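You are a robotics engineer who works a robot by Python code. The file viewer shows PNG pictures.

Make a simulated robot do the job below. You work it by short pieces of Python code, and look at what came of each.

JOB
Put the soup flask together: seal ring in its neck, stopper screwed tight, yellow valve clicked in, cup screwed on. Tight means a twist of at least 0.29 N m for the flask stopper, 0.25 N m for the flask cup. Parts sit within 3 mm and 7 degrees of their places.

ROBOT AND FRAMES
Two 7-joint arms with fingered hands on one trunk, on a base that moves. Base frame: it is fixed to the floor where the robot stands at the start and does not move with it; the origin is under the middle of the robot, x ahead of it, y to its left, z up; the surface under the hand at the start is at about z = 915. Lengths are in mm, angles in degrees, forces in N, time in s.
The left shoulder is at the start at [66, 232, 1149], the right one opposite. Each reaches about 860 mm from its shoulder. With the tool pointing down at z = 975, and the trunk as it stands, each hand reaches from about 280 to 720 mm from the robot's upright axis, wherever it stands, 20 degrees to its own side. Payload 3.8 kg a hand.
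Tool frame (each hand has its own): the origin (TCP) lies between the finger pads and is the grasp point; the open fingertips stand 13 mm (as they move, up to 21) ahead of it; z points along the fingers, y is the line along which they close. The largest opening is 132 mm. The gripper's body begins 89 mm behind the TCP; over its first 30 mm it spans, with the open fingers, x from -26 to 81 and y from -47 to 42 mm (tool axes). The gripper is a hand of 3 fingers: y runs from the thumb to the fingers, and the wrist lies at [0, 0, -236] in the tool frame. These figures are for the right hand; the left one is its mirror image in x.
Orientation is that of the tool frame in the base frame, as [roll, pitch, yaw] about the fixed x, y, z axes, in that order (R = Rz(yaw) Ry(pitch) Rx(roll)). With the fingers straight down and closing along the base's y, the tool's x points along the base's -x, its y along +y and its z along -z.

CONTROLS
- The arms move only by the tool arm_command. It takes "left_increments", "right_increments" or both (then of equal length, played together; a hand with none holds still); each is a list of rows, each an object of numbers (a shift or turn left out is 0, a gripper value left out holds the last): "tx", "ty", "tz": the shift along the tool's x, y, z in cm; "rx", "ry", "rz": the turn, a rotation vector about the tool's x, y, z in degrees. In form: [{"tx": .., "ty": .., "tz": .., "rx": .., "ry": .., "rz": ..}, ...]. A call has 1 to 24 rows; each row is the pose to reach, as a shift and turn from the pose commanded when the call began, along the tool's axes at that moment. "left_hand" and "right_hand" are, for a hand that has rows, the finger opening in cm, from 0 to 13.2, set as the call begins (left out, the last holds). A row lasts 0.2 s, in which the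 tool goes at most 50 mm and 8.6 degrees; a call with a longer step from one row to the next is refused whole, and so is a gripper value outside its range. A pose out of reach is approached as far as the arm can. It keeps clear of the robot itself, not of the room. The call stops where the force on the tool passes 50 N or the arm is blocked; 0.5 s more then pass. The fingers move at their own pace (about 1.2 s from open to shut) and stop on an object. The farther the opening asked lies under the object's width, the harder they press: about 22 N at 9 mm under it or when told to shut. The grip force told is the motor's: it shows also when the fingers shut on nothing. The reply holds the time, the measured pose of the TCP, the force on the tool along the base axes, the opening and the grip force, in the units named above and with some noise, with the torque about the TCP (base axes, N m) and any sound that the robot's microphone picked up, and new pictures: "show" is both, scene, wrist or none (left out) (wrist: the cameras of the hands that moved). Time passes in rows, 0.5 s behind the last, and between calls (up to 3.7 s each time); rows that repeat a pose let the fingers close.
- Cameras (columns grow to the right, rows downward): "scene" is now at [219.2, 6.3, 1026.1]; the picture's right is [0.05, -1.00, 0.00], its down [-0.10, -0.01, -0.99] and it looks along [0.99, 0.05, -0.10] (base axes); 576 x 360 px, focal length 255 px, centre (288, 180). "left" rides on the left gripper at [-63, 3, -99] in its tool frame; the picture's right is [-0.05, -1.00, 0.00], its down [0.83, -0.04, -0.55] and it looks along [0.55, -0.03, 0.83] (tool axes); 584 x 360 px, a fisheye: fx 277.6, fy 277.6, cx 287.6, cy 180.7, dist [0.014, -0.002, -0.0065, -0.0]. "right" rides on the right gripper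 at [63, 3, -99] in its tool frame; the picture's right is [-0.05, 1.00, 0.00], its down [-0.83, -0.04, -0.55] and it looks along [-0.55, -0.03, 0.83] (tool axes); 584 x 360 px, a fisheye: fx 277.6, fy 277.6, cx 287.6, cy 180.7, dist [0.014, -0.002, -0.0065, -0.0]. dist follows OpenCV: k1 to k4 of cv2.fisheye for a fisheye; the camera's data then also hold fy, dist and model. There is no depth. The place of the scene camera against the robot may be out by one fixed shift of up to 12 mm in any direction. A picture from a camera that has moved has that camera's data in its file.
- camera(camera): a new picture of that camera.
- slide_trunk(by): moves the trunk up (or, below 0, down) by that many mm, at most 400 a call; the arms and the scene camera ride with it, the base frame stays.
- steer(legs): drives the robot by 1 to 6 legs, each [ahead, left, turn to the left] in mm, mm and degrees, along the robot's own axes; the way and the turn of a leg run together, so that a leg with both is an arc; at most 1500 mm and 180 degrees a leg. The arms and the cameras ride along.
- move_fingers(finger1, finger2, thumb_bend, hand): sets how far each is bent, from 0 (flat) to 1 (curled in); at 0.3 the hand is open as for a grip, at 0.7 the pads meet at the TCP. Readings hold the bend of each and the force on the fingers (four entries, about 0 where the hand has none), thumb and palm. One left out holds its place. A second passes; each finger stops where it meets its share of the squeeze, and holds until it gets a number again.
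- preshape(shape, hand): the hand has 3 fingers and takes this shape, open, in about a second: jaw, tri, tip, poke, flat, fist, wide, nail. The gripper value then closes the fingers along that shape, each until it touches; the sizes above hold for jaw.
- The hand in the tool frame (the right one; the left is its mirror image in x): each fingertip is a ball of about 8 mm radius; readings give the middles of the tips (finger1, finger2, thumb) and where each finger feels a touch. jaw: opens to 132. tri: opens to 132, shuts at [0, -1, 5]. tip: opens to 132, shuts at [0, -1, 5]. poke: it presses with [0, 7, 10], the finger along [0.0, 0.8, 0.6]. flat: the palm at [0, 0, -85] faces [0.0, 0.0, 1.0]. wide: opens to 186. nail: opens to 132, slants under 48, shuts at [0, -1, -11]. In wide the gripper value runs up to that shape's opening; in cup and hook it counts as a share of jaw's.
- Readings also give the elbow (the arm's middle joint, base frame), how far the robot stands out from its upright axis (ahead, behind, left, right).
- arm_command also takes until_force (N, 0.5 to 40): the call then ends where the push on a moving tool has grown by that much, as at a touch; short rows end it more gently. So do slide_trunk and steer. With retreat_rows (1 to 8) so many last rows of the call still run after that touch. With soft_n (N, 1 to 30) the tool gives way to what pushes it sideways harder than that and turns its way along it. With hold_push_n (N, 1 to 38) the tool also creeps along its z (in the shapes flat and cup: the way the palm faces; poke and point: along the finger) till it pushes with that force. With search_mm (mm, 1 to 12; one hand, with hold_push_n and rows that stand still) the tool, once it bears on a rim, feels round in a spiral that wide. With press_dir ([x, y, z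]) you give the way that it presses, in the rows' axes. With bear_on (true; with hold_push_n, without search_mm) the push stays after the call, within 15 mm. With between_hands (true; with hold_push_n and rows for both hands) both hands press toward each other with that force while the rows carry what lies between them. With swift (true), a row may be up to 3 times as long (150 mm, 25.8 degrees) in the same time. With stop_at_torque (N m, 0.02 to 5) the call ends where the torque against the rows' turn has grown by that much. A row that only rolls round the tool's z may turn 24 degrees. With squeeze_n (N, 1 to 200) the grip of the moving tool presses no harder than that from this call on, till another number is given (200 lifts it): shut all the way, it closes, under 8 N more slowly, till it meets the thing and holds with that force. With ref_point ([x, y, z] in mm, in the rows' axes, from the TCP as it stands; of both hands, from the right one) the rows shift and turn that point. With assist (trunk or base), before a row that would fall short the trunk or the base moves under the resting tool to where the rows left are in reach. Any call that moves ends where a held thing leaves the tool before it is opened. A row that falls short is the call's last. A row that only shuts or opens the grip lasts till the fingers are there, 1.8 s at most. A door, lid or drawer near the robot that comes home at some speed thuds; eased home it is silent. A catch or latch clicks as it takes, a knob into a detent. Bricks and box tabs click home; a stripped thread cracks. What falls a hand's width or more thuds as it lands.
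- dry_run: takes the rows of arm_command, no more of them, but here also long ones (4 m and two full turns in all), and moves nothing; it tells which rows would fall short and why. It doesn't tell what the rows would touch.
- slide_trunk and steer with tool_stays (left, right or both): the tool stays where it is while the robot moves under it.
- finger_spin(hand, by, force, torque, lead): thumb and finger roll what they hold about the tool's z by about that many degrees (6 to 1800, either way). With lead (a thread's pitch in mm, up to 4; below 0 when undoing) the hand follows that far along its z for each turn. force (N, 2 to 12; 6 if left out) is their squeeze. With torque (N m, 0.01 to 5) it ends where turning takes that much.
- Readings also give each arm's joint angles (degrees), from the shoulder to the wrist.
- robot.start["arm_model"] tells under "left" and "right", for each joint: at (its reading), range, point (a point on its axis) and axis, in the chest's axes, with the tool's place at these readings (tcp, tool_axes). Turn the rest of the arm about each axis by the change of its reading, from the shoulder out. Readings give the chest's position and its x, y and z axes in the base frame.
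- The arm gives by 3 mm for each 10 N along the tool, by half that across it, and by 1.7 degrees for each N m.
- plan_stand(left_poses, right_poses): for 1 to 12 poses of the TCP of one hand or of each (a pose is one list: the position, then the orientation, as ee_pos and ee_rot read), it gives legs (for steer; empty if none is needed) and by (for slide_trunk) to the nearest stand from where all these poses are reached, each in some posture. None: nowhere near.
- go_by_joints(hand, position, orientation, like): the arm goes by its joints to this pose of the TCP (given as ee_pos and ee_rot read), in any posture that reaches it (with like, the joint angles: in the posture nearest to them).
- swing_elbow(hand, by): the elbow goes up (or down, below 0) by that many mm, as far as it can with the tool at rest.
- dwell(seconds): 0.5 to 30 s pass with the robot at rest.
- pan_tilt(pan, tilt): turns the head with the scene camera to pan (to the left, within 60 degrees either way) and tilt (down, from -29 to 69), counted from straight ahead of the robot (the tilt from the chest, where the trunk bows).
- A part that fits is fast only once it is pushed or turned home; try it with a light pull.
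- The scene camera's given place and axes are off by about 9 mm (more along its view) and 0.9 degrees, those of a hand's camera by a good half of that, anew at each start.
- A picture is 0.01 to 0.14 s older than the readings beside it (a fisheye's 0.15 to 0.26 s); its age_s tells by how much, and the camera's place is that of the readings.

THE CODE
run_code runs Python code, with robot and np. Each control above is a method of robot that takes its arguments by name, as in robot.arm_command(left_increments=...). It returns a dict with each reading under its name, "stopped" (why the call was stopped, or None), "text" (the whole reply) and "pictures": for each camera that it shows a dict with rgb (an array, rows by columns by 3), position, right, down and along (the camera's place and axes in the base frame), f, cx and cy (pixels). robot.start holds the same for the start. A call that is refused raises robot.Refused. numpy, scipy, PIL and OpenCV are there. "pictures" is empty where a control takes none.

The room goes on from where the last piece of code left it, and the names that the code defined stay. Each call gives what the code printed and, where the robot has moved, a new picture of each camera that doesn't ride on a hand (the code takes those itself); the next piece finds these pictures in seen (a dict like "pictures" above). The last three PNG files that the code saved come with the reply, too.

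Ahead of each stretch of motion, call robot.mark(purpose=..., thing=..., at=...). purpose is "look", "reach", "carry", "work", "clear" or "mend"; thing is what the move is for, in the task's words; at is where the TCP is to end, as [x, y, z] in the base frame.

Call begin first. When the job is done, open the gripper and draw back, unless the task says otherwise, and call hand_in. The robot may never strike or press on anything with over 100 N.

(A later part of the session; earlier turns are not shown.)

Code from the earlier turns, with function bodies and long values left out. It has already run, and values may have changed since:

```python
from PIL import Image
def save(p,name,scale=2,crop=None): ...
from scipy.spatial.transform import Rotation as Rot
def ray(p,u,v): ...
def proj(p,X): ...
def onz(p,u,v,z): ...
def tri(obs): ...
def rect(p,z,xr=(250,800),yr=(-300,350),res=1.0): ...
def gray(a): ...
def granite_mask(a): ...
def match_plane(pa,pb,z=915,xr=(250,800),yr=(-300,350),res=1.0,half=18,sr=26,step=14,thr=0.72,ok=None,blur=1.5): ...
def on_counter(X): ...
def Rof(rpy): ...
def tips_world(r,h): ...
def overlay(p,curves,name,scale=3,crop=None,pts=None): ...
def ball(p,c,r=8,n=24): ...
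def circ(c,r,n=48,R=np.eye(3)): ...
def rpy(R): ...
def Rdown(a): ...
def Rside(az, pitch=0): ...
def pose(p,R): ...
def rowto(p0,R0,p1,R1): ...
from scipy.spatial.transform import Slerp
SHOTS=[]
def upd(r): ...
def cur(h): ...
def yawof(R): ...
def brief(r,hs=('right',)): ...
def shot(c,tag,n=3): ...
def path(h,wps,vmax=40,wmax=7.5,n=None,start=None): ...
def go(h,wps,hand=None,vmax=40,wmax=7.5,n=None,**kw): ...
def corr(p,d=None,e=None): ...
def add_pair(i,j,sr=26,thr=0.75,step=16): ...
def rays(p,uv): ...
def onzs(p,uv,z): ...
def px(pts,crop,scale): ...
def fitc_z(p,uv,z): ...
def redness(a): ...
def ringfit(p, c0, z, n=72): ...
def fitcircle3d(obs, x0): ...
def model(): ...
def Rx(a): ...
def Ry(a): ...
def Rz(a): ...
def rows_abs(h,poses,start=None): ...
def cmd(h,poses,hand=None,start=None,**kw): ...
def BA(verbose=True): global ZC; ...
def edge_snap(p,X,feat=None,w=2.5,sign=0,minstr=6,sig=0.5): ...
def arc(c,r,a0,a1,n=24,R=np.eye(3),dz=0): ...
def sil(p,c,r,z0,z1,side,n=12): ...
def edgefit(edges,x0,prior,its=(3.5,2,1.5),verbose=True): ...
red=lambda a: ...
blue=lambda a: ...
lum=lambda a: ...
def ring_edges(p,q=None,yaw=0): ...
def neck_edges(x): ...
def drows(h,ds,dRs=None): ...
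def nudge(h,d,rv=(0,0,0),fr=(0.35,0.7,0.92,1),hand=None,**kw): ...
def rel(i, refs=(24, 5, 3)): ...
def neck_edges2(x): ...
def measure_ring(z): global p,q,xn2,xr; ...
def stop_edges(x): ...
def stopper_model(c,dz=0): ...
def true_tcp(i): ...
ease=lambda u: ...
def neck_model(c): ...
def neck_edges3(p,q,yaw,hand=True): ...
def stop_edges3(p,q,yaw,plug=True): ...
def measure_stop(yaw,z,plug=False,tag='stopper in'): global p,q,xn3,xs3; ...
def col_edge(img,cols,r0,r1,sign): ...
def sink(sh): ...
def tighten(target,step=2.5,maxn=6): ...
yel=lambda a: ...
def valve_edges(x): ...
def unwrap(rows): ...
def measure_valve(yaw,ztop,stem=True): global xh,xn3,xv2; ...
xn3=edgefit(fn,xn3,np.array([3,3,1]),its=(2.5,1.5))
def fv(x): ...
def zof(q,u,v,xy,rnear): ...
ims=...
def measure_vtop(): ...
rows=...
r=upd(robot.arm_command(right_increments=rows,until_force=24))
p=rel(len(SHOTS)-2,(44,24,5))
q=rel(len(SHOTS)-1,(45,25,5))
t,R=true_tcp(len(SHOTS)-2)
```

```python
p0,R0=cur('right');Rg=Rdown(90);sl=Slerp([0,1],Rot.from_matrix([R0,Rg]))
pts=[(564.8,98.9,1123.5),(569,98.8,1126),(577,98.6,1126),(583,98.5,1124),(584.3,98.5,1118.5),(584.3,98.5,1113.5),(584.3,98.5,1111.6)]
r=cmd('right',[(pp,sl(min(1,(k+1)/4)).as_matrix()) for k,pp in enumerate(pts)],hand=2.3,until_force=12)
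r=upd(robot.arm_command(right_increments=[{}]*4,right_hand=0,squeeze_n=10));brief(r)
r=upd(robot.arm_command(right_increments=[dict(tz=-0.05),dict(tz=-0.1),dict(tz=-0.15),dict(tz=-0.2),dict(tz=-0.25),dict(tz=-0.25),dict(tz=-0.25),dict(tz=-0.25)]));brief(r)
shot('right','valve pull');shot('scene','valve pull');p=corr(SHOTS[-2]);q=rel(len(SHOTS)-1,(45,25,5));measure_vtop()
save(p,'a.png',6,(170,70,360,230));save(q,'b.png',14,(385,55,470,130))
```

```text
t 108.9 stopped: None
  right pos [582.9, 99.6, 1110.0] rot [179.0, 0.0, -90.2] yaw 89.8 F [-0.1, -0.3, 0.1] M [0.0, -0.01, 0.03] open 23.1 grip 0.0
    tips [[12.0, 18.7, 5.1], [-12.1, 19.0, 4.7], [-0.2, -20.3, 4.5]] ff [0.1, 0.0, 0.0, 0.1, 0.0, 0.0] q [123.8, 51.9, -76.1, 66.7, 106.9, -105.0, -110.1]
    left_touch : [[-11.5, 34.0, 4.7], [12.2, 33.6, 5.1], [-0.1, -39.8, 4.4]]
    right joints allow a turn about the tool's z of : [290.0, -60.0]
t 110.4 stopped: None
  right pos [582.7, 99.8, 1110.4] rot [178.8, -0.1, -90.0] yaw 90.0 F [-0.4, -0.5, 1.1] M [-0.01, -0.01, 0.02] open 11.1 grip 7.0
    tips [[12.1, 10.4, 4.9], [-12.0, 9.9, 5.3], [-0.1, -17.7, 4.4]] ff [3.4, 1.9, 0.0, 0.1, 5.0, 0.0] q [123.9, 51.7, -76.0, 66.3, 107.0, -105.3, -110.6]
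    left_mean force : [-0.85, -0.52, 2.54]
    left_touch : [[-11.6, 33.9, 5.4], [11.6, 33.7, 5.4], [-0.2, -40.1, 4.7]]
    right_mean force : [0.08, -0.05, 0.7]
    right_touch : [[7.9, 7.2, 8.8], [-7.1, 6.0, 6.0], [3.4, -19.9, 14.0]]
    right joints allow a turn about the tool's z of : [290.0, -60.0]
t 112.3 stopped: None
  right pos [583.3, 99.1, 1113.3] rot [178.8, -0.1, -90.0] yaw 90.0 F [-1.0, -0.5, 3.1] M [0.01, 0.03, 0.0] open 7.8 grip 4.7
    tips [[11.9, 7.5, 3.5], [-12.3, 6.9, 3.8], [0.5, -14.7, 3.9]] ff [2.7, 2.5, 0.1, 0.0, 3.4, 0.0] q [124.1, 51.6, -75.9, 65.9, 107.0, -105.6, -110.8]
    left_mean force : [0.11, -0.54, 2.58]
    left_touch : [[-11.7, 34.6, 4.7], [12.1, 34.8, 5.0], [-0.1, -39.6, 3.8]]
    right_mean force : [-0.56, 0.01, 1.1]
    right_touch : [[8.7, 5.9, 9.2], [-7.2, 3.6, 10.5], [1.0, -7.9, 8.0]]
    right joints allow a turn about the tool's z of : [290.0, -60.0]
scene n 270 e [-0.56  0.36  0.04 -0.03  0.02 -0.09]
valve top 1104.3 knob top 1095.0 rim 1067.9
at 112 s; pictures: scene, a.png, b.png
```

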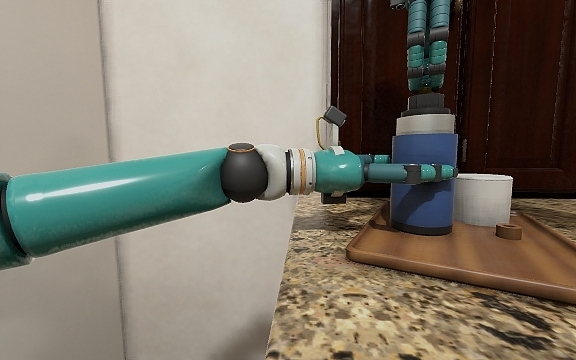

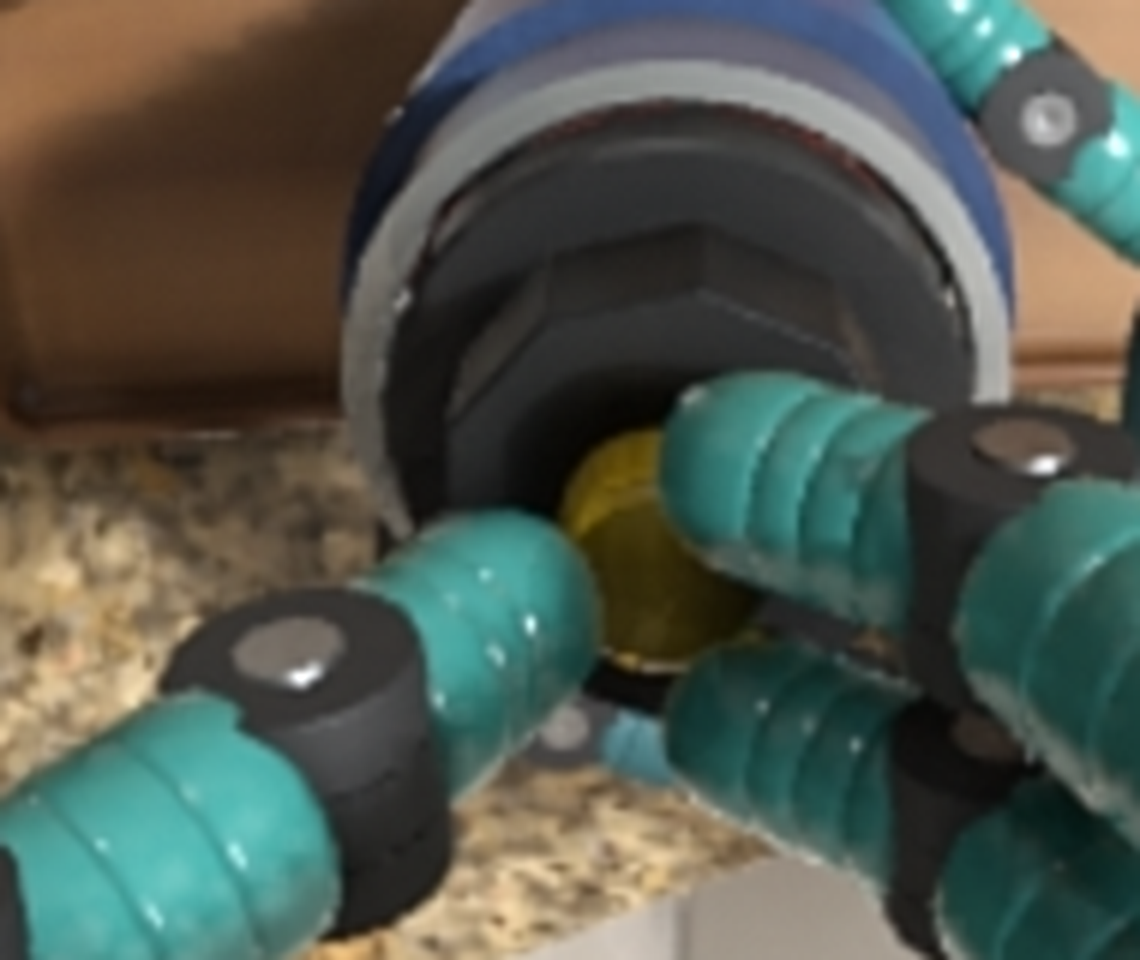

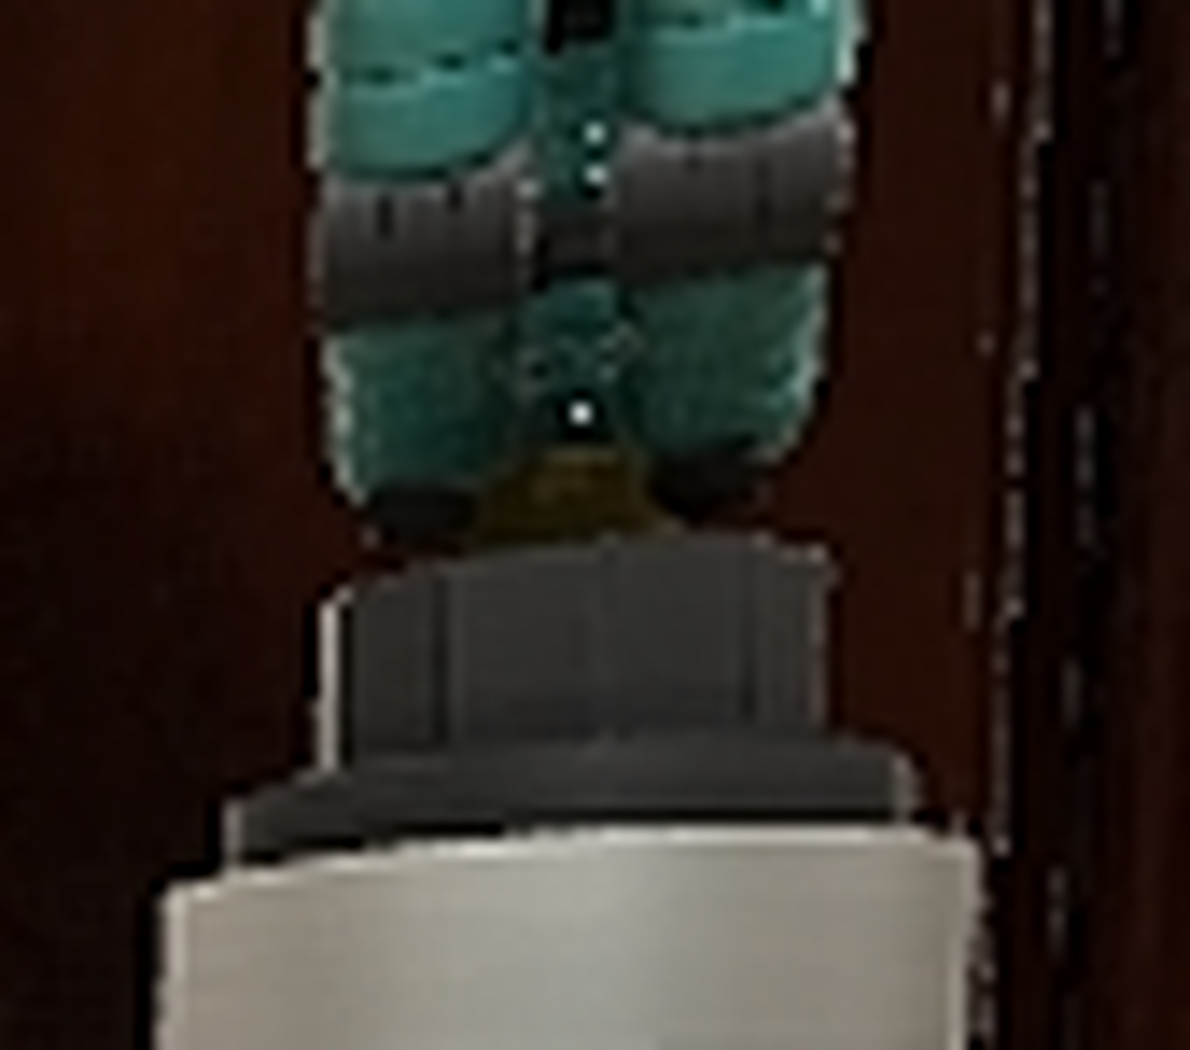

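```python
p5=corr(SHOTS[5]);s0=corr(SHOTS[0]);s6=corr(SHOTS[6]);p34=corr(SHOTS[34]);p32=corr(SHOTS[32])
def cup_edges(x):
    c=np.r_[x[:2],0];rc,zt=x[2:4]
    return [(p5,arc(c,rc-0.4,-60,70,dz=zt-0.5),lum),(p5,arc(c,rc,110,190,dz=920.3),None),(p32,arc(c,rc-0.4,-75,10,dz=zt-0.5),lum),(s0,sil(s0,c,rc,945,980,1),lum),(s0,sil(s0,c,rc,950,980,-1),lum),(s0,arc(c,rc-0.7,-60,60,dz=zt),lum),(s6,sil(s6,c,rc,960,980,-1),lum),(s6,arc(c,rc-0.7,-70,10,dz=zt),lum)]
xc=edgefit(cup_edges,[672.5,24.3,38,986],np.array([3,3,2,3]),its=(3,2,1.5))
EE=cup_edges(xc)
overlay(p5,[X for pp,X,f in EE if pp is p5],'a.png',7,(160,160,260,270));overlay(s0,[X for pp,X,f in EE if pp is s0],'b.png',12,(255,155,330,225));
pr,Rr=cur('right');N=17;RP=[];CT=np.array([xc[0],xc[1]])+1.0*Rdown(130)[:2,0]
sl=Slerp([0,1],Rot.from_matrix([Rr,Rdown(130)]))
for i in range(N):
    n=i+1
    z=pr[2]+(1130-pr[2])*ease(n/3)-(1130-974)*ease((n-6.5)/10.5)
    xy=pr[:2]+(CT-pr[:2])*ease((n-2)/8.5)
    RP.append((np.r_[xy,z],sl(float(ease((n-1.5)/8.5))).as_matrix()));print(RP[-1][0],round(yawof(RP[-1][1])))
rr=rows_abs('right',RP);print(robot.dry_run(right_increments=rr)['text'])
```

```text
x [670.19  23.87  37.84 987.82] +- [0.12 0.08 0.07 0.1 ]
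[(24, -0.1), (22, -0.12), (22, -0.01), (12, -0.14), (12, 0.19), (24, 0.2), (12, -0.01), (24, -0.0)]
[ 583.3    99.1  1117.63] 90
[ 583.3    99.1  1125.67] 90
[ 586.65   96.19 1130.  ] 93
[ 595.56   88.46 1130.  ] 98
[ 608.32   77.38 1130.  ] 105
[ 623.21   64.45 1130.  ] 112
[ 638.53   51.15 1128.97] 119
[ 652.57   38.96 1121.36] 124
[ 663.62   29.37 1107.68] 128
[ 669.96   23.86 1089.56] 130
[ 670.84   23.1  1068.6 ] 130
[ 670.84   23.1  1046.43] 130
[ 670.84   23.1  1024.67] 130
[ 670.84   23.1  1004.93] 130
[670.84  23.1  988.82] 130
[670.84  23.1  977.98] 130
[670.84  23.1  974.  ] 130
every row is in reach
right fingertips at the last pose, as now bent (base frame): [[673.0, 9.0, 969.0], [658.0, 28.0, 969.0], [682.0, 32.0, 968.0]]
at 112 s; pictures: scene, a.png, b.png
```

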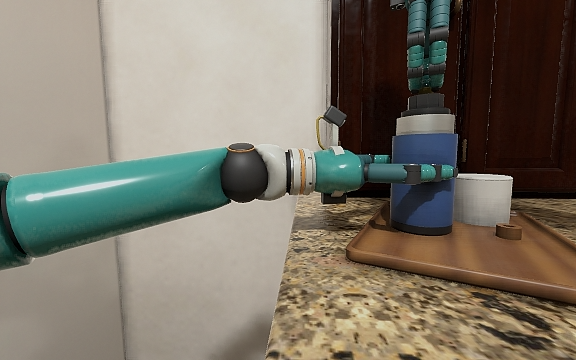

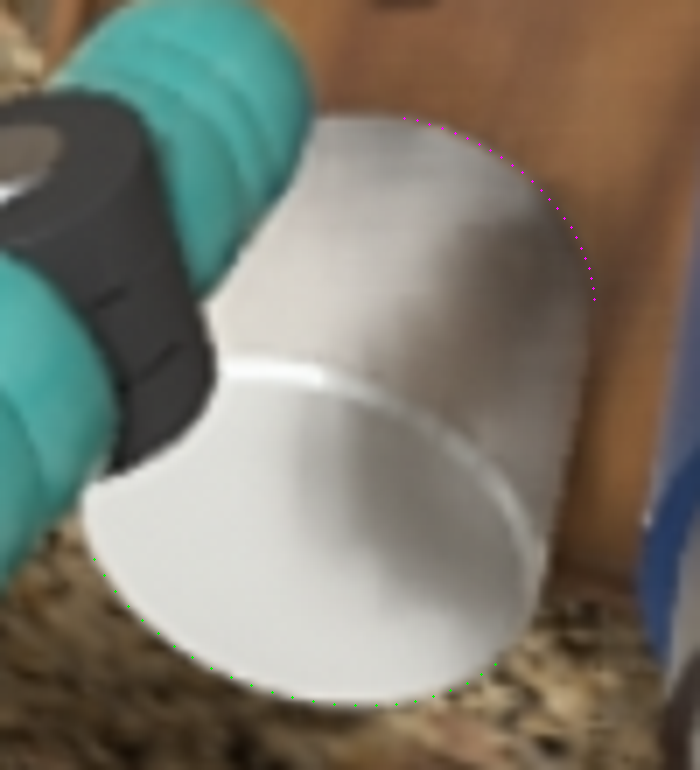

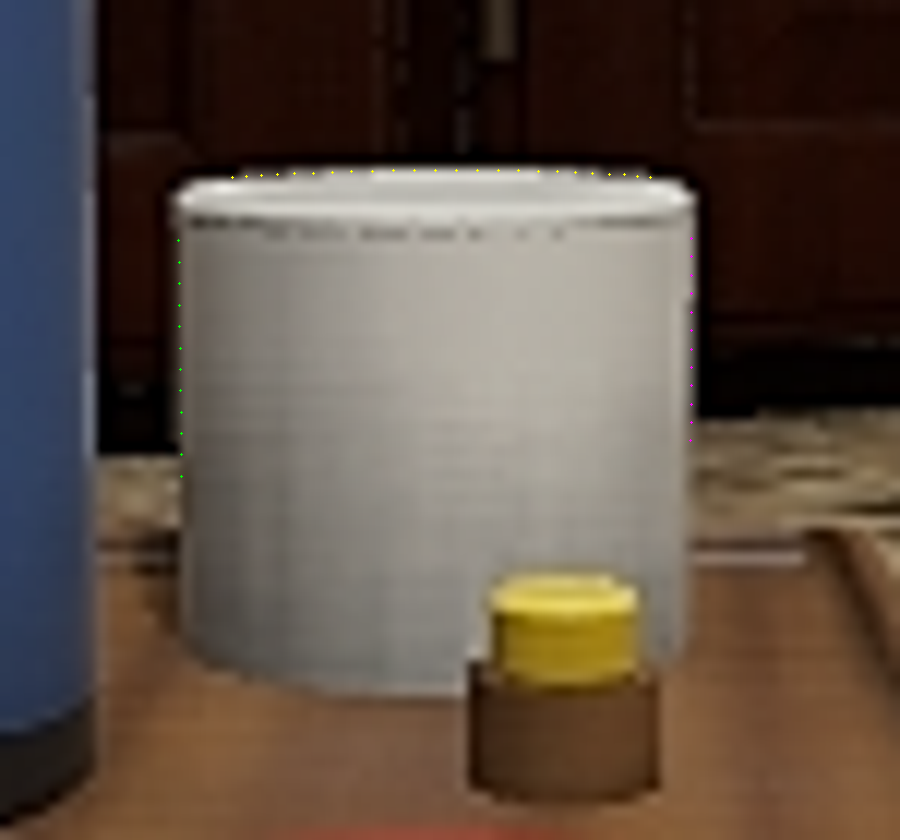

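```python
robot.mark(purpose='reach',thing='flask cup',at=[670.8,23.1,976])
RP=[(np.r_[a[:2],a[2]+2*ease((i-6)/10)],b) for i,(a,b) in enumerate(RP)]
r=upd(robot.arm_command(right_increments=rows_abs('right',RP),right_hand=10.0,squeeze_n=200));brief(r)
shot('right','cup down');shot('scene','cup down')
p=rel(len(SHOTS)-2,(44,24,5));q=rel(len(SHOTS)-1,(45,25,5));t,R=true_tcp(len(SHOTS)-2);print(t,'cup in tool',R.T@(np.array([670.2,23.9,987.5])-t));measure_vtop()
overlay(p,[circ((670.2,23.9,987.3),37.8),circ((670.2,23.9,920.3),37.8)],'a.png',2.4);save(q,'b.png',7,(385,70,545,250))
pr,Rr=cur('right')
print(robot.dry_run(right_increments=rows_abs('right',[((670,24,1080),Rdown(130)),((660,33,1168),Rdown(133)),((583,99.5,1170),Rdown(142)),((583,99.5,1105),Rdown(142))]))['text'])
```

```text
t 116.2 stopped: None
  right pos [671.5, 22.7, 973.2] rot [179.9, -0.1, -49.6] yaw 130.4 F [-0.5, -0.6, 0.5] M [0.01, 0.02, 0.02] open 99.4 grip 0.1
    tips [[12.2, 57.8, 5.3], [-11.6, 58.1, 5.4], [-0.6, -58.5, 4.0]] ff [0.0, 0.0, 0.0, 0.0, 0.0, 0.1] q [107.2, 57.6, -75.9, 64.3, 97.4, -93.5, -164.7]
    left_touch : [[-11.3, 33.6, 5.0], [11.8, 33.9, 4.4], [0.2, -40.0, 4.6]]
    right joints allow a turn about the tool's z of : [340.0, 0.0]
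right n 196 e [ 0.75 -0.26 -0.51 -0.01  0.11  0.  ]
scene n 264 e [-0.19 -0.33 -0.5   0.05 -0.05  0.06]
[672.06  22.43 972.76] cup in tool [ -2.32   0.51 -14.74]
valve top 1104.4 knob top 1094.2 rim 1067.4
right hand would fall short: row 2 (row 2: joint 6, 7 at its end (1 is at the shoulder); short by 21.0 mm and 1.0 degrees; another posture of the arm reaches the last pose; with assist the robot looks for a place from which the rows are in reach)
right fingertips at the last pose, as now bent (base frame): [[557.0, 47.0, 1101.0], [538.0, 62.0, 1101.0], [620.0, 146.0, 1103.0]]
at 116 s; pictures: scene, a.png, b.png
```

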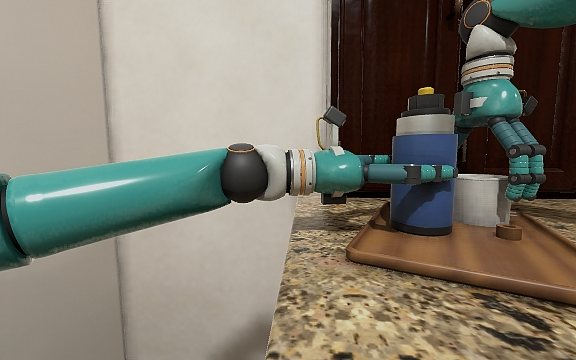

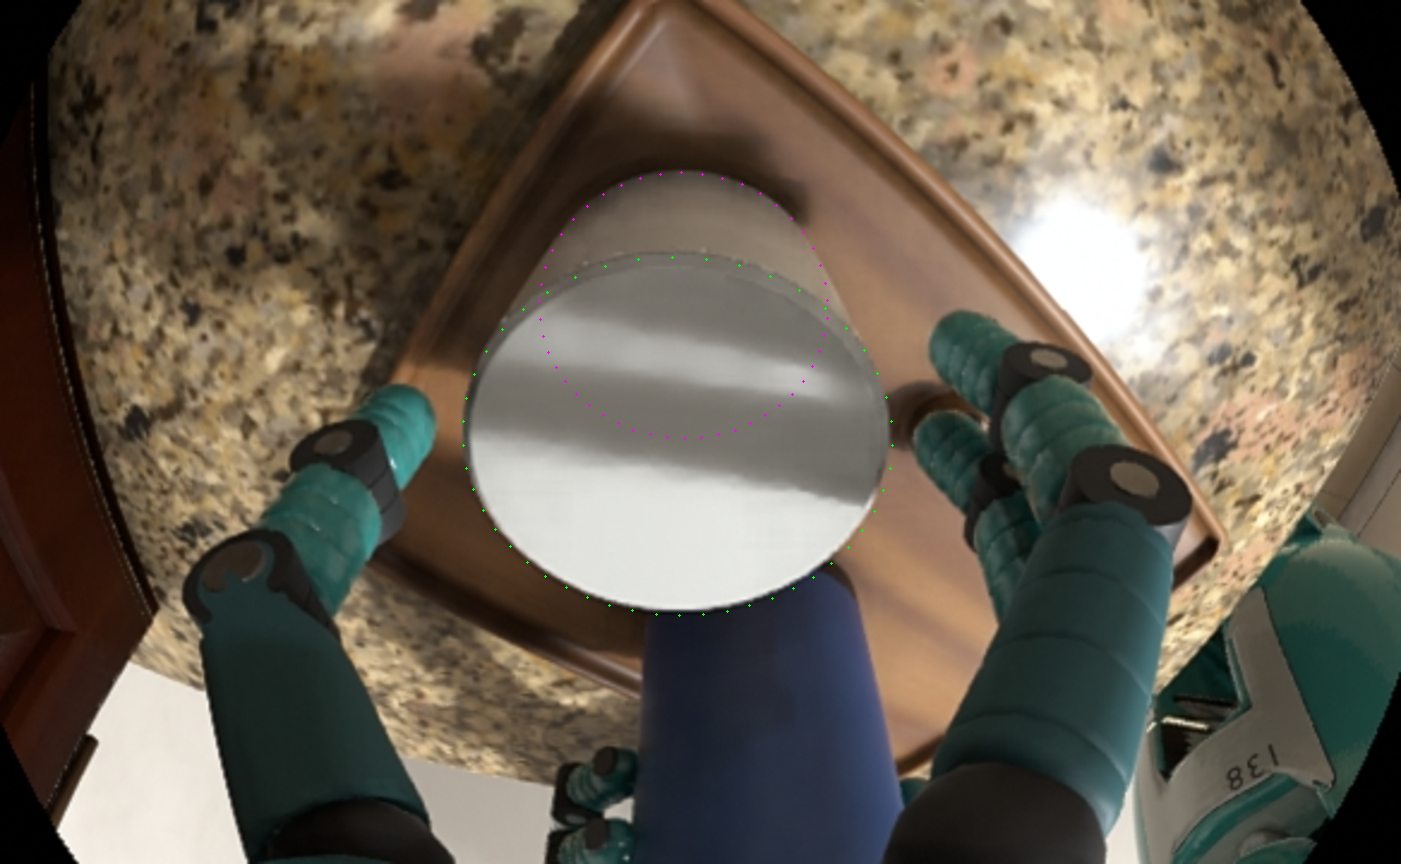

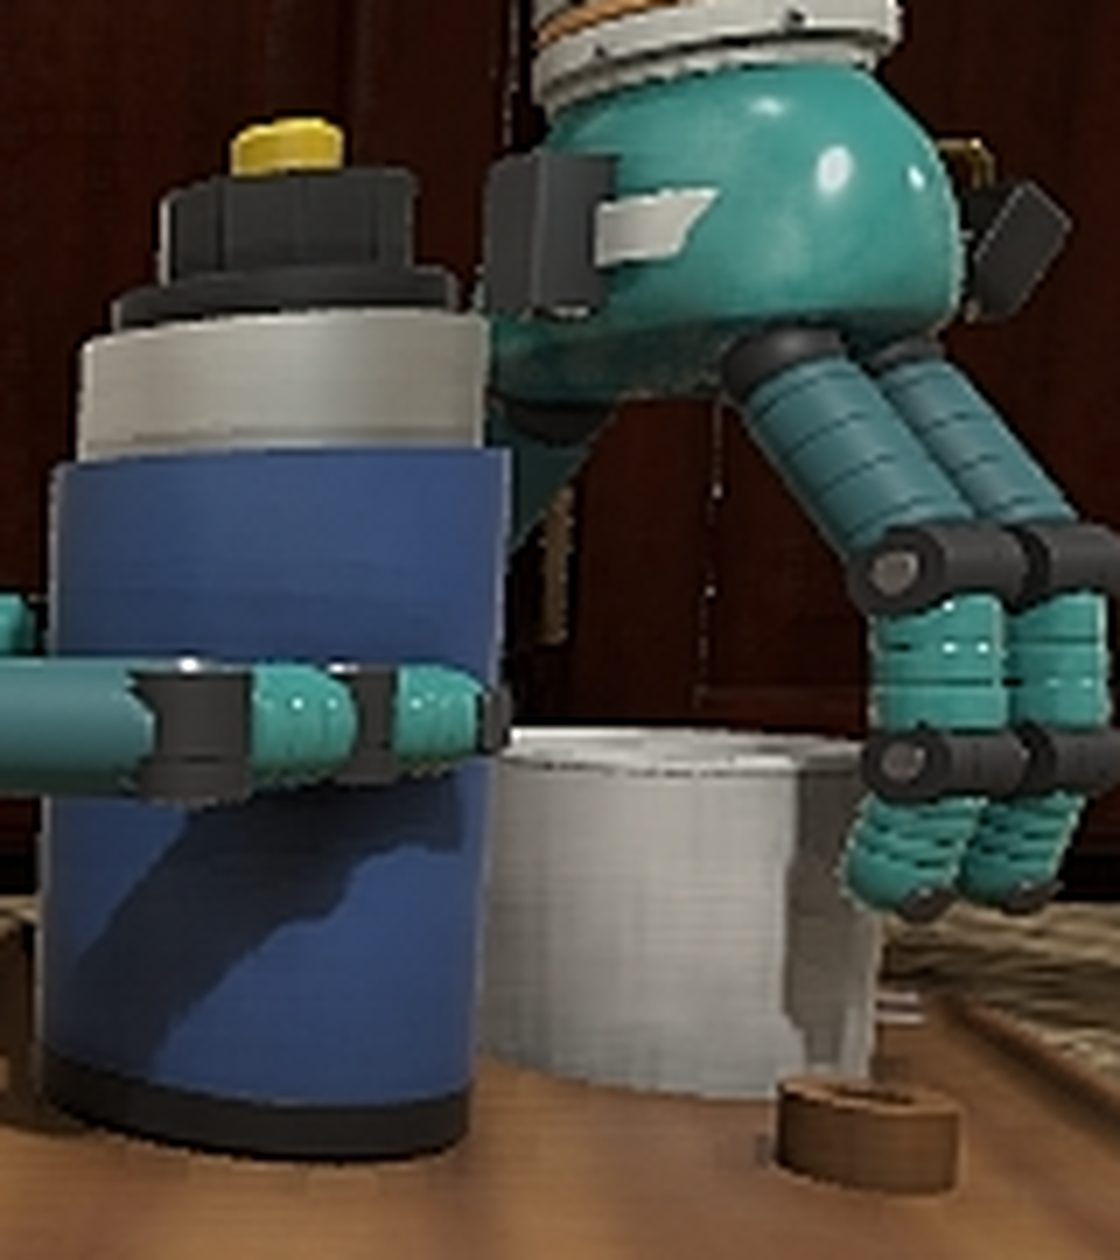

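```python
r=upd(robot.arm_command(right_increments=[dict(tx=-0.06,tz=-0.15)]*4,right_hand=0));brief(r)
pr,Rr=cur('right')
wp=[((669,23,1010),Rdown(129)),((655,30,1095),Rdown(125)),((636,41,1150),Rdown(125)),((612,68,1168),Rdown(131)),((583,99,1168),Rdown(138))]
rr=path('right',wp,vmax=24);print(len(rr))
for row in rr:
    X=pr+Rr@np.array([row['tx'],row['ty'],row['tz']])*10;print(X,'d %.0f bottom %.0f'%(np.linalg.norm(X[:2]-(582,99.6)),X[2]-(pr[2]-920.3)))
print(robot.dry_run(right_increments=rr)['text'])
```

```text
t 117.4 stopped: None
  right pos [669.7, 25.3, 975.2] rot [179.9, -0.1, -49.6] yaw 130.4 F [0.5, -0.1, -0.7] M [0.02, 0.0, -0.01] open 76.8 grip 0.1
    tips [[11.7, 44.4, 5.1], [-12.1, 44.2, 4.8], [-0.1, -49.1, 4.5]] ff [0.2, 0.0, 0.0, 0.1, 0.0, 0.0] q [108.2, 57.7, -77.7, 64.3, 98.6, -92.8, -164.7]
    left_mean force : [0.0, 0.12, 2.83]
    left_touch : [[-12.1, 33.9, 5.0], [11.9, 34.1, 4.7], [0.0, -40.1, 3.8]]
    right_mean force : [0.04, -0.15, -0.02]
    right joints allow a turn about the tool's z of : [340.0, 0.0]
15
[669.68  24.77 980.27] d 115 bottom 925
[669.42  23.49 995.45] d 116 bottom 941
[ 668.75   23.05 1015.59] d 116 bottom 961
[ 666.77   23.88 1035.72] d 114 bottom 981
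[ 663.49   25.53 1055.81] d 110 bottom 1001
[ 659.39   27.68 1075.69] d 106 bottom 1021
[ 654.95   30.03 1095.22] d 101 bottom 1040
[ 649.79   32.65 1115.82] d 95 bottom 1061
[ 643.24   36.28 1135.91] d 88 bottom 1081
[ 635.22   41.59 1151.06] d 79 bottom 1096
[ 623.89   53.92 1162.92] d 62 bottom 1108
[ 610.77   69.35 1168.  ] d 42 bottom 1113
[ 597.33   83.87 1168.  ] d 22 bottom 1113
[ 586.66   95.16 1168.  ] d 6 bottom 1113
[ 583.   99. 1168.] d 1 bottom 1113
every row is in reach
right fingertips at the last pose, as now bent (base frame): [[565.0, 58.0, 1164.0], [548.0, 74.0, 1164.0], [617.0, 133.0, 1165.0]]
at 117 s; pictures: scene
```

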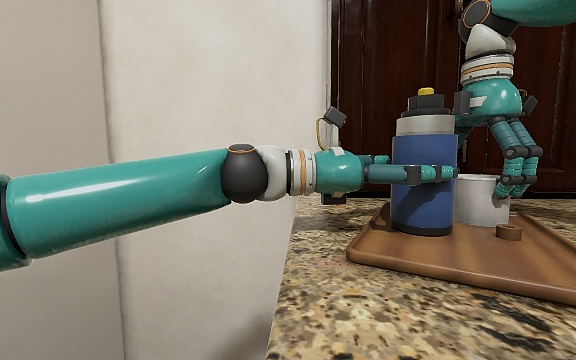

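```python
r=upd(robot.dwell(seconds=0.5));brief(r)
shot('right','cup shut');icup=len(SHOTS)-1
if r['right_finger_force']>15:
    robot.mark(purpose='carry',thing='flask cup',at=[583,99,1104])
    rr=path('right',wp,vmax=22);rr=[dict(tz=-0.2)]+rr
    r=upd(robot.arm_command(right_increments=rr));brief(r,('left','right'))
    shot('right','cup over');shot('scene','cup over')
    p=rel(len(SHOTS)-2,(44,24,5));q=rel(len(SHOTS)-1,(45,25,5));t,R=true_tcp(len(SHOTS)-2);print(t)
    cm=[circ((t[0]-1,t[1]+1,t[2]+12.3),37.8),circ((t[0]-1,t[1]+1,t[2]-54.9),37.8)]+neck_model((582,99.6,1067.8))
    overlay(p,cm,'a.png',4,(140,20,440,280));overlay(q,cm,'b.png',9,(370,20,490,150))
```

```text
t 118.0 stopped: None
  right pos [669.7, 25.3, 975.1] rot [179.9, -0.1, -49.6] yaw 130.4 F [-0.3, -0.1, -0.1] M [-0.01, 0.01, 0.01] open 68.3 grip 21.9
    tips [[12.0, 39.9, 4.5], [-12.2, 40.4, 4.8], [0.1, -46.3, 3.4]] ff [4.8, 4.5, 0.1, 0.0, 9.3, 0.0] q [108.2, 57.7, -77.6, 64.3, 98.6, -92.8, -164.7]
    left_mean force : [-0.64, 0.07, 3.16]
    left_touch : [[-12.6, 35.0, 5.5], [11.5, 34.5, 5.8], [0.2, -40.0, 4.0]]
    right_mean force : [-0.05, -0.26, 0.15]
    right_touch : [[10.2, 35.4, 4.4], [-10.3, 34.3, 4.6], [0.5, -39.7, 4.9]]
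t 121.8 stopped: None
  left pos [582.3, 101.0, 1001.9] rot [15.1, 89.7, -40.4] yaw -55.5 F [0.9, 0.6, 2.4] M [0.01, -0.02, 0.04] open 67.3 grip 22.1
    tips [[-11.6, 40.4, 4.1], [12.5, 40.4, 5.1], [-0.4, -46.2, 3.4]] ff [11.3, 11.1, 0.0, 0.0, 22.1, 0.0] q [72.3, 28.3, -46.3, 79.2, 130.5, -28.4, 17.2]
  right pos [583.1, 97.6, 1168.8] rot [-179.9, 0.2, -42.5] yaw 137.5 F [0.5, -1.3, -1.4] M [0.01, -0.02, 0.02] open 67.1 grip 21.8
    tips [[12.0, 39.9, 4.5], [-12.2, 38.6, 5.4], [0.6, -45.1, 4.0]] ff [10.5, 11.1, 0.0, 0.1, 21.3, 0.1] q [127.4, 49.0, -71.4, 58.4, 104.1, -112.5, -161.1]
    left_touch : [[-11.6, 34.5, 4.4], [12.0, 34.5, 5.4], [0.3, -39.6, 4.3]]
    right_touch : [[9.2, 35.1, 5.2], [-9.5, 34.1, 4.8], [-0.2, -38.9, 4.0]]
    right joints allow a turn about the tool's z of : [340.0, -10.0]
right n 193 e [ 0.41 -0.83 -0.78 -0.13 -0.12 -0.26]
scene n 242 e [-0.41  0.08 -0.12 -0.02 -0.01 -0.02]
[ 583.92   96.74 1167.83]
at 122 s; pictures: scene, a.png, b.png
```

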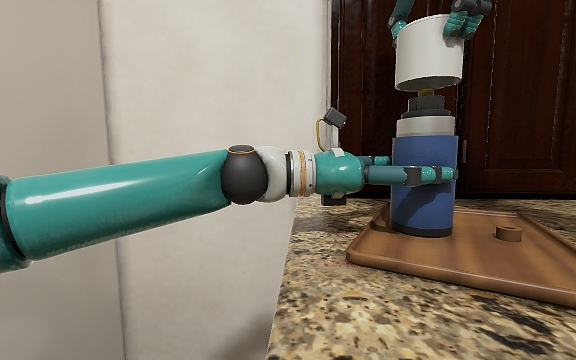

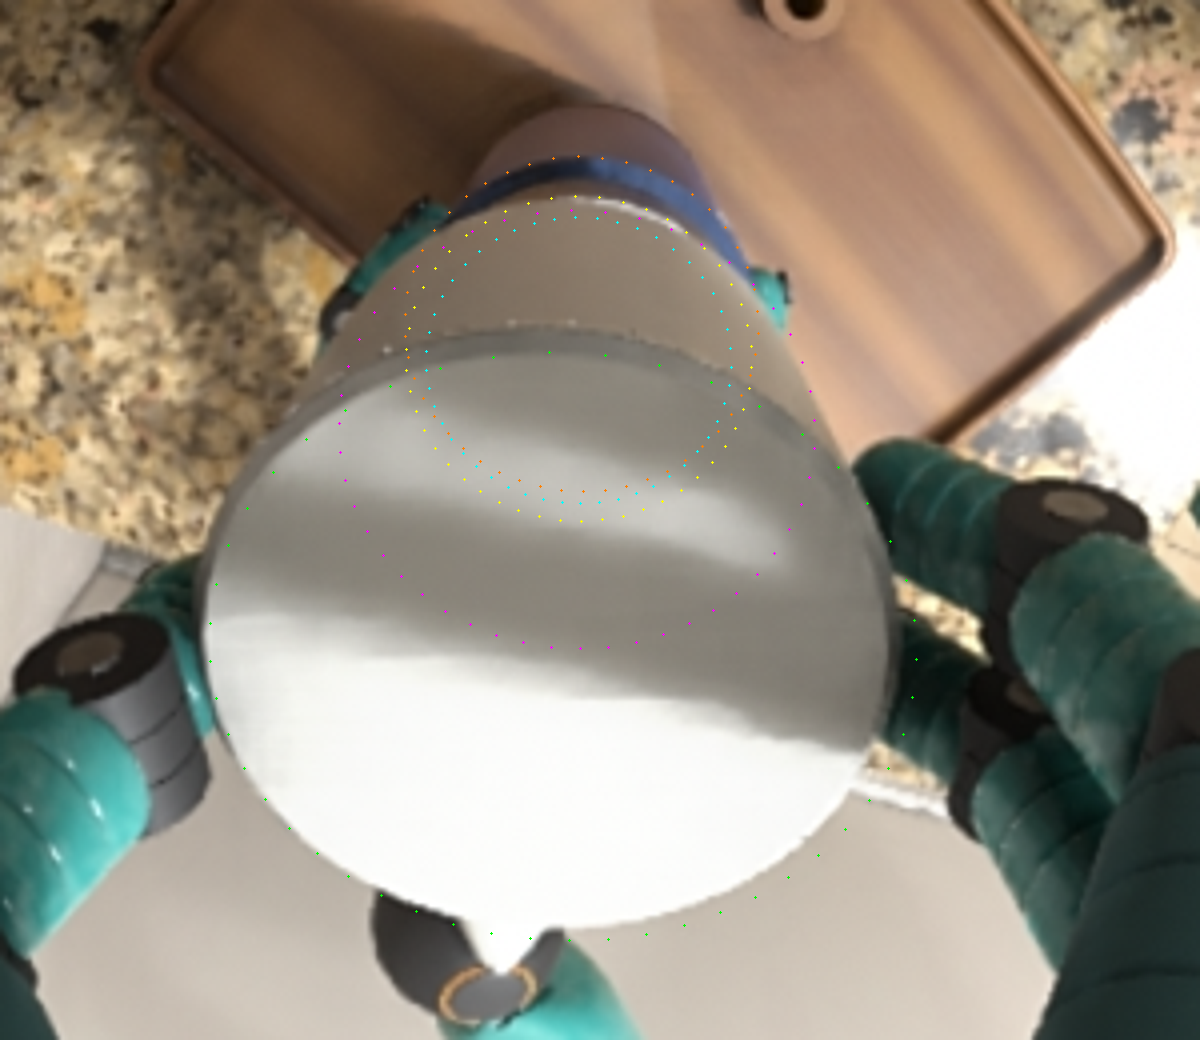

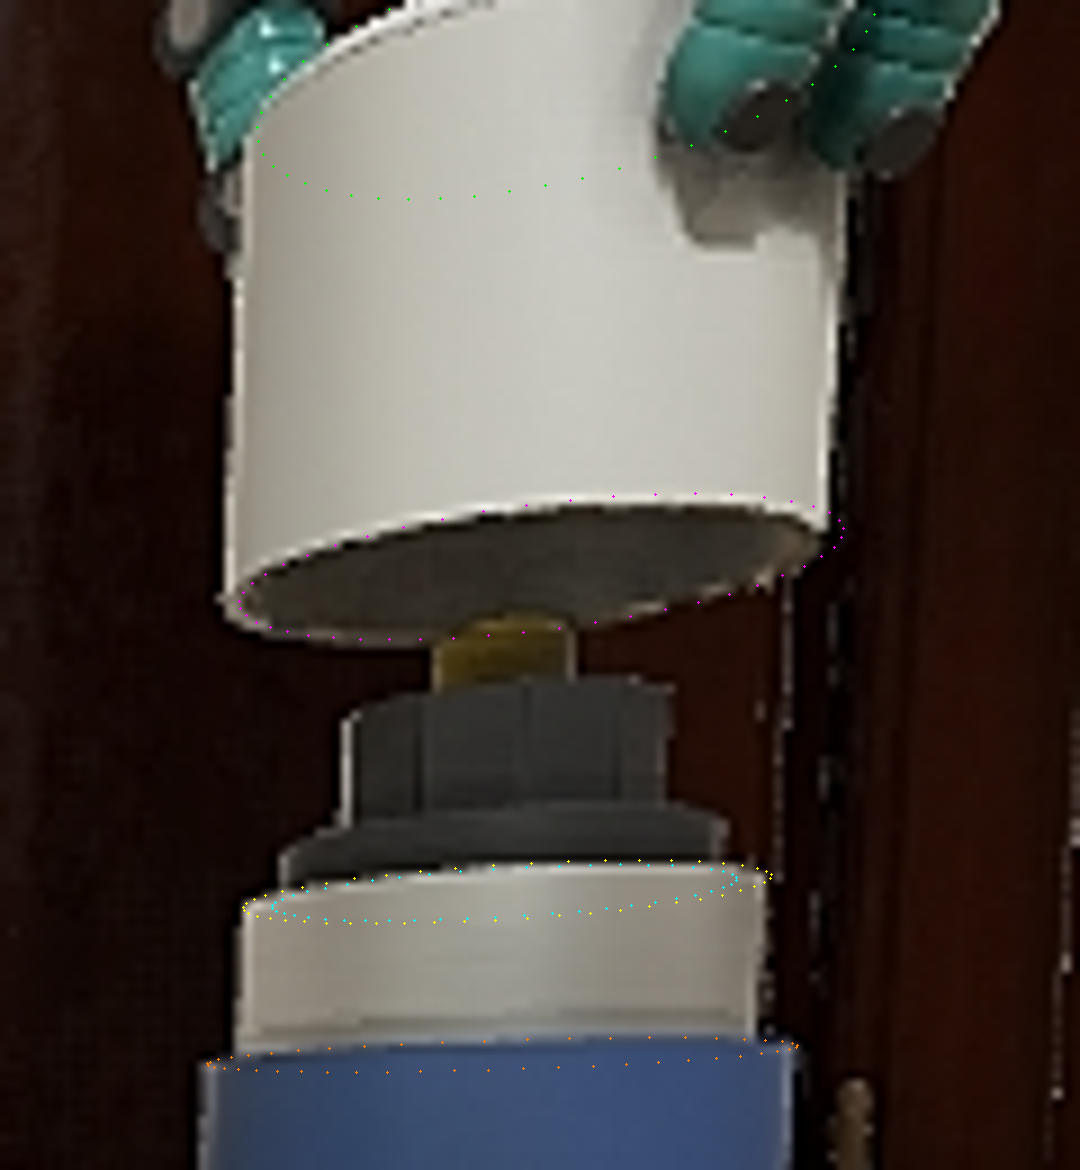

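```python
def measure_cup(yaw,t,neck_sides=True,far=True,bottom=True,crop=(370,20,490,150)):
    global xn3,xcup
    def fn(x):
        c=x[:3];rn,rb,hn=33.8,38.0,23.3
        E=[(q,arc(c,rb,130,230,dz=-hn),blue),(q,sil(q,c,rb,1015,c[2]-26,-1),lum),(q,sil(q,c,rb,1015,c[2]-26,1),blue),(p,arc(c,rb,yaw+150,yaw+210,dz=-hn),None)]
        if neck_sides:E+=[(q,sil(q,c,rn,c[2]-17,c[2]-4,1),lum),(q,sil(q,c,rn,c[2]-17,c[2]-4,-1),lum)]
        return E
    xn3=edgefit(fn,xn3,np.array([3,3,.5]),its=(2.5,1.5))
    def fc(x):
        c=x[:3];R=Rx(x[3])@Ry(x[4]);rc=37.9;H=67.3  # c: centre of the mouth
        def s_(a,b,side):
            X=sil(q,c,rc,a,b,side,10);X[:,:2]-=c[:2];return c+X@R.T
        E=[(q,s_(3,35,1),lum),(q,s_(3,35,-1),lum),(p,arc(c,rc-0.5,yaw+25,yaw+65,R=R,dz=H-0.5),None),(p,arc(c,rc-0.5,yaw-50,yaw-5,R=R,dz=H-0.5),None),(p,arc(c,rc,yaw+130,yaw+230,R=R,dz=H-2),None)]
        if bottom:E+=[(q,arc(c,rc,130,240,R=R),lum)]
        if far:E+=[(q,arc(c,rc,20,70,10,R=R),lum),(q,arc(c,rc,-65,-25,10,R=R),lum)]
        return E
    xcup=edgefit(fc,np.r_[t+CUPOFF,0,0],np.array([3,3,2,2,2]),its=(3.5,2,1.5))
    print('cup mouth - neck',xcup[:3]-xn3,'tilt',xcup[3:],'mouth - tcp',xcup[:3]-t)
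    EE=fn(xn3)+fc(xcup)
    overlay(p,[X for pp,X,f in EE if pp is p],'a.png',4,(140,20,440,280));overlay(q,[X for pp,X,f in EE if pp is q],'b.png',9,crop);
CUPOFF=np.array([-0.7,2.6,-55.0]);measure_cup(137.5,t)
```

```text
x [ 581.76   99.66 1067.8 ] +- [0.11 0.07 0.09]
[(24, 0.01), (12, -0.12), (12, 0.64), (24, 0.09), (12, -0.01), (12, -0.27)]
x [ 584.98   98.75 1111.81   -0.83   -1.19] +- [0.19 0.14 0.1  0.12 0.16]
[(10, -1.04), (10, -0.69), (24, -0.09), (18, -0.12), (19, 0.0), (11, -0.72), (10, 0.44), (10, 0.15)]
cup mouth - neck [ 3.22 -0.91 44.02] tilt [-0.83 -1.19] mouth - tcp [  1.06   2.   -56.01]
at 122 s; pictures: a.png, b.png
```

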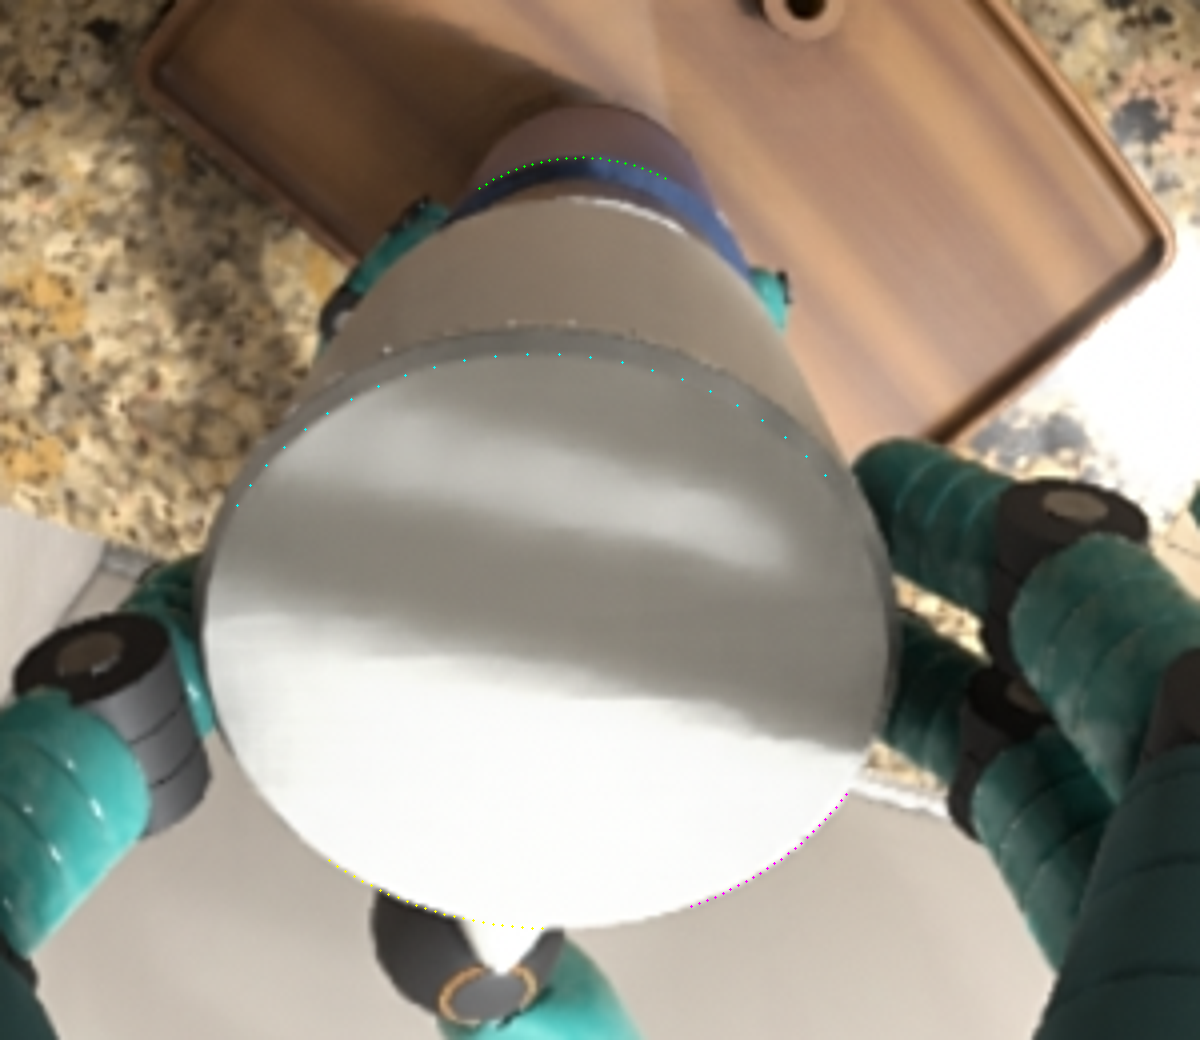

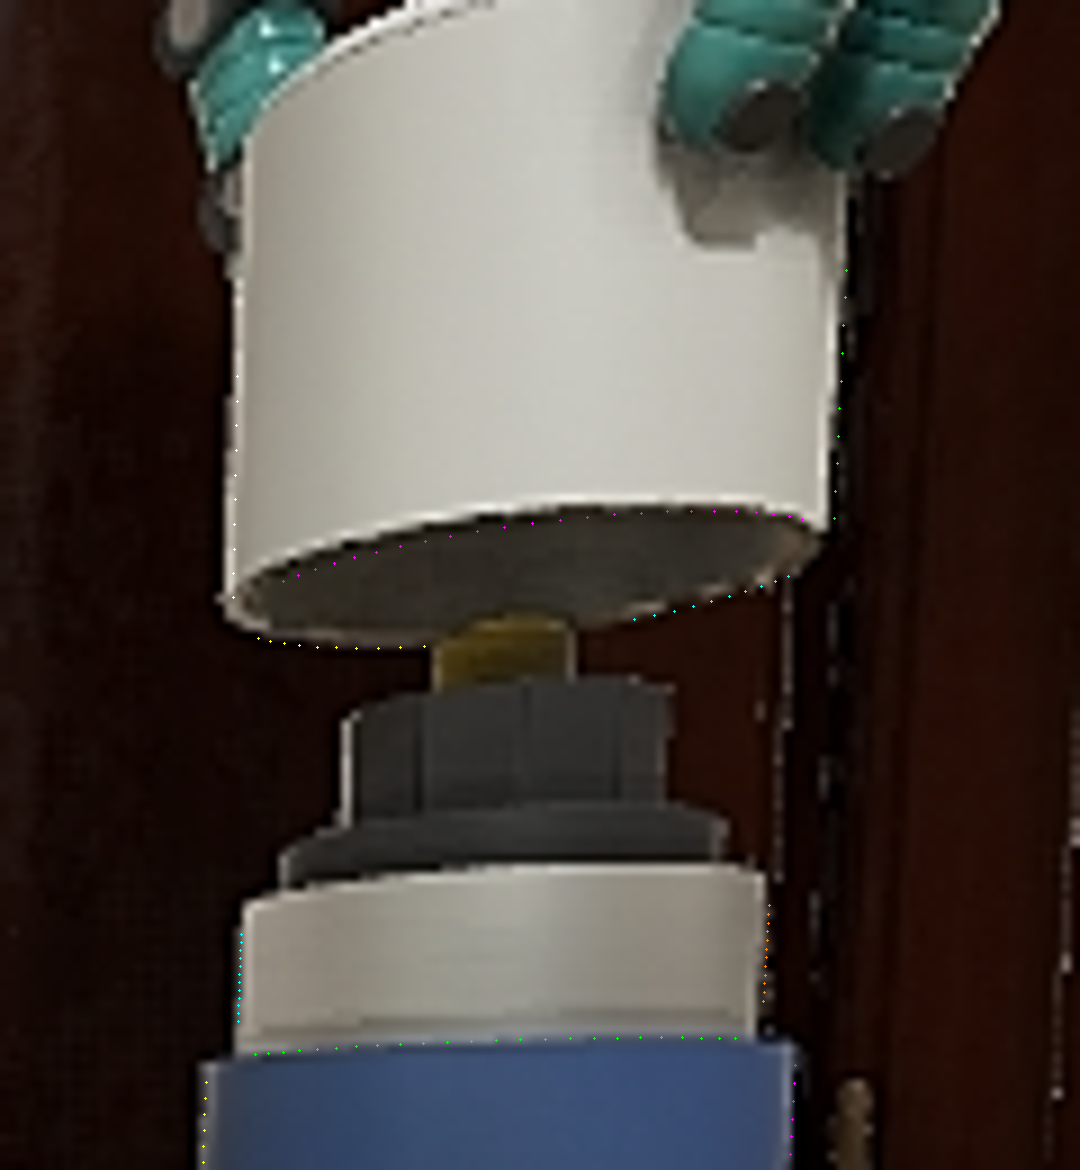

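```python
def measure_cup(yaw,t,neck_sides=True,far=True,bottom=True,crop=(370,20,490,150),shoulder_hand=True):
    global xn3,xcup
    def fn(x):
        c=x[:3];rn,rb,hn=33.8,38.0,23.3
        E=[(q,arc(c,rb,130,230,dz=-hn),blue),(q,sil(q,c,rb,1015,c[2]-26,-1),lum),(q,sil(q,c,rb,1015,c[2]-26,1),lum)]
        if shoulder_hand:E+=[(p,arc(c,rb,yaw+150,yaw+210,dz=-hn),None)]
        if neck_sides:E+=[(q,sil(q,c,rn,c[2]-17,c[2]-4,1),lum),(q,sil(q,c,rn,c[2]-17,c[2]-4,-1),lum)]
        return E
    xn3=edgefit(fn,xn3,np.array([3,3,.5]),its=(2.5,1.5))
    def fc(x):
        c=x[:3];R=Rx(x[3])@Ry(x[4]);rc=37.9;H=67.3  # c: centre of the mouth
        def s_(cam,a,b,side):
            X=sil(cam,c,rc,a,b,side,10);X[:,:2]-=c[:2];return c+X@R.T
        E=[(q,s_(q,3,35,1),lum),(q,s_(q,3,35,-1),lum),(p,arc(c,rc-1.2,yaw+25,yaw+65,R=R,dz=H-0.3),None),(p,arc(c,rc-1.2,yaw-50,yaw-5,R=R,dz=H-0.3),None),(p,s_(p,15,55,1),None),(p,s_(p,15,55,-1),None),(p,arc(c,rc,yaw+140,yaw+220,R=R),None)]
        if bottom:E+=[(q,arc(c,rc-1,130,240,R=R),lum)]
        if far:E+=[(q,arc(c,rc,20,70,10,R=R),lum),(q,arc(c,rc,-65,-25,10,R=R),lum)]
        return E
    xcup=edgefit(fc,np.r_[t+CUPOFF,0,0],np.array([3,3,2,2,2]),its=(3.5,2,1.5))
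    print('cup mouth - neck',xcup[:3]-xn3,'tilt',xcup[3:],'mouth - tcp',xcup[:3]-t)
    EE=fn(xn3)+fc(xcup)
    overlay(p,[X for pp,X,f in EE if pp is p],'a.png',4,(140,20,440,280));overlay(q,[X for pp,X,f in EE if pp is q],'b.png',9,crop);
measure_cup(137.5,t)
```

```text
x [ 581.82   99.82 1067.78] +- [0.12 0.07 0.09]
[(24, -0.0), (12, -0.0), (12, -0.45), (24, 0.25), (12, 0.1), (12, -0.15)]
x [ 585.73   98.45 1113.57    0.94   -0.65] +- [0.08 0.09 0.06 0.17 0.1 ]
[None, (5, -1.34), (24, 0.09), (17, -0.08), (10, 0.33), (7, 0.06), (17, 0.16), (24, -0.07), (10, -1.32), (10, -0.16)]
cup mouth - neck [ 3.91 -1.37 45.79] tilt [ 0.94 -0.65] mouth - tcp [  1.81   1.7  -54.26]
at 122 s; pictures: a.png, b.png
```

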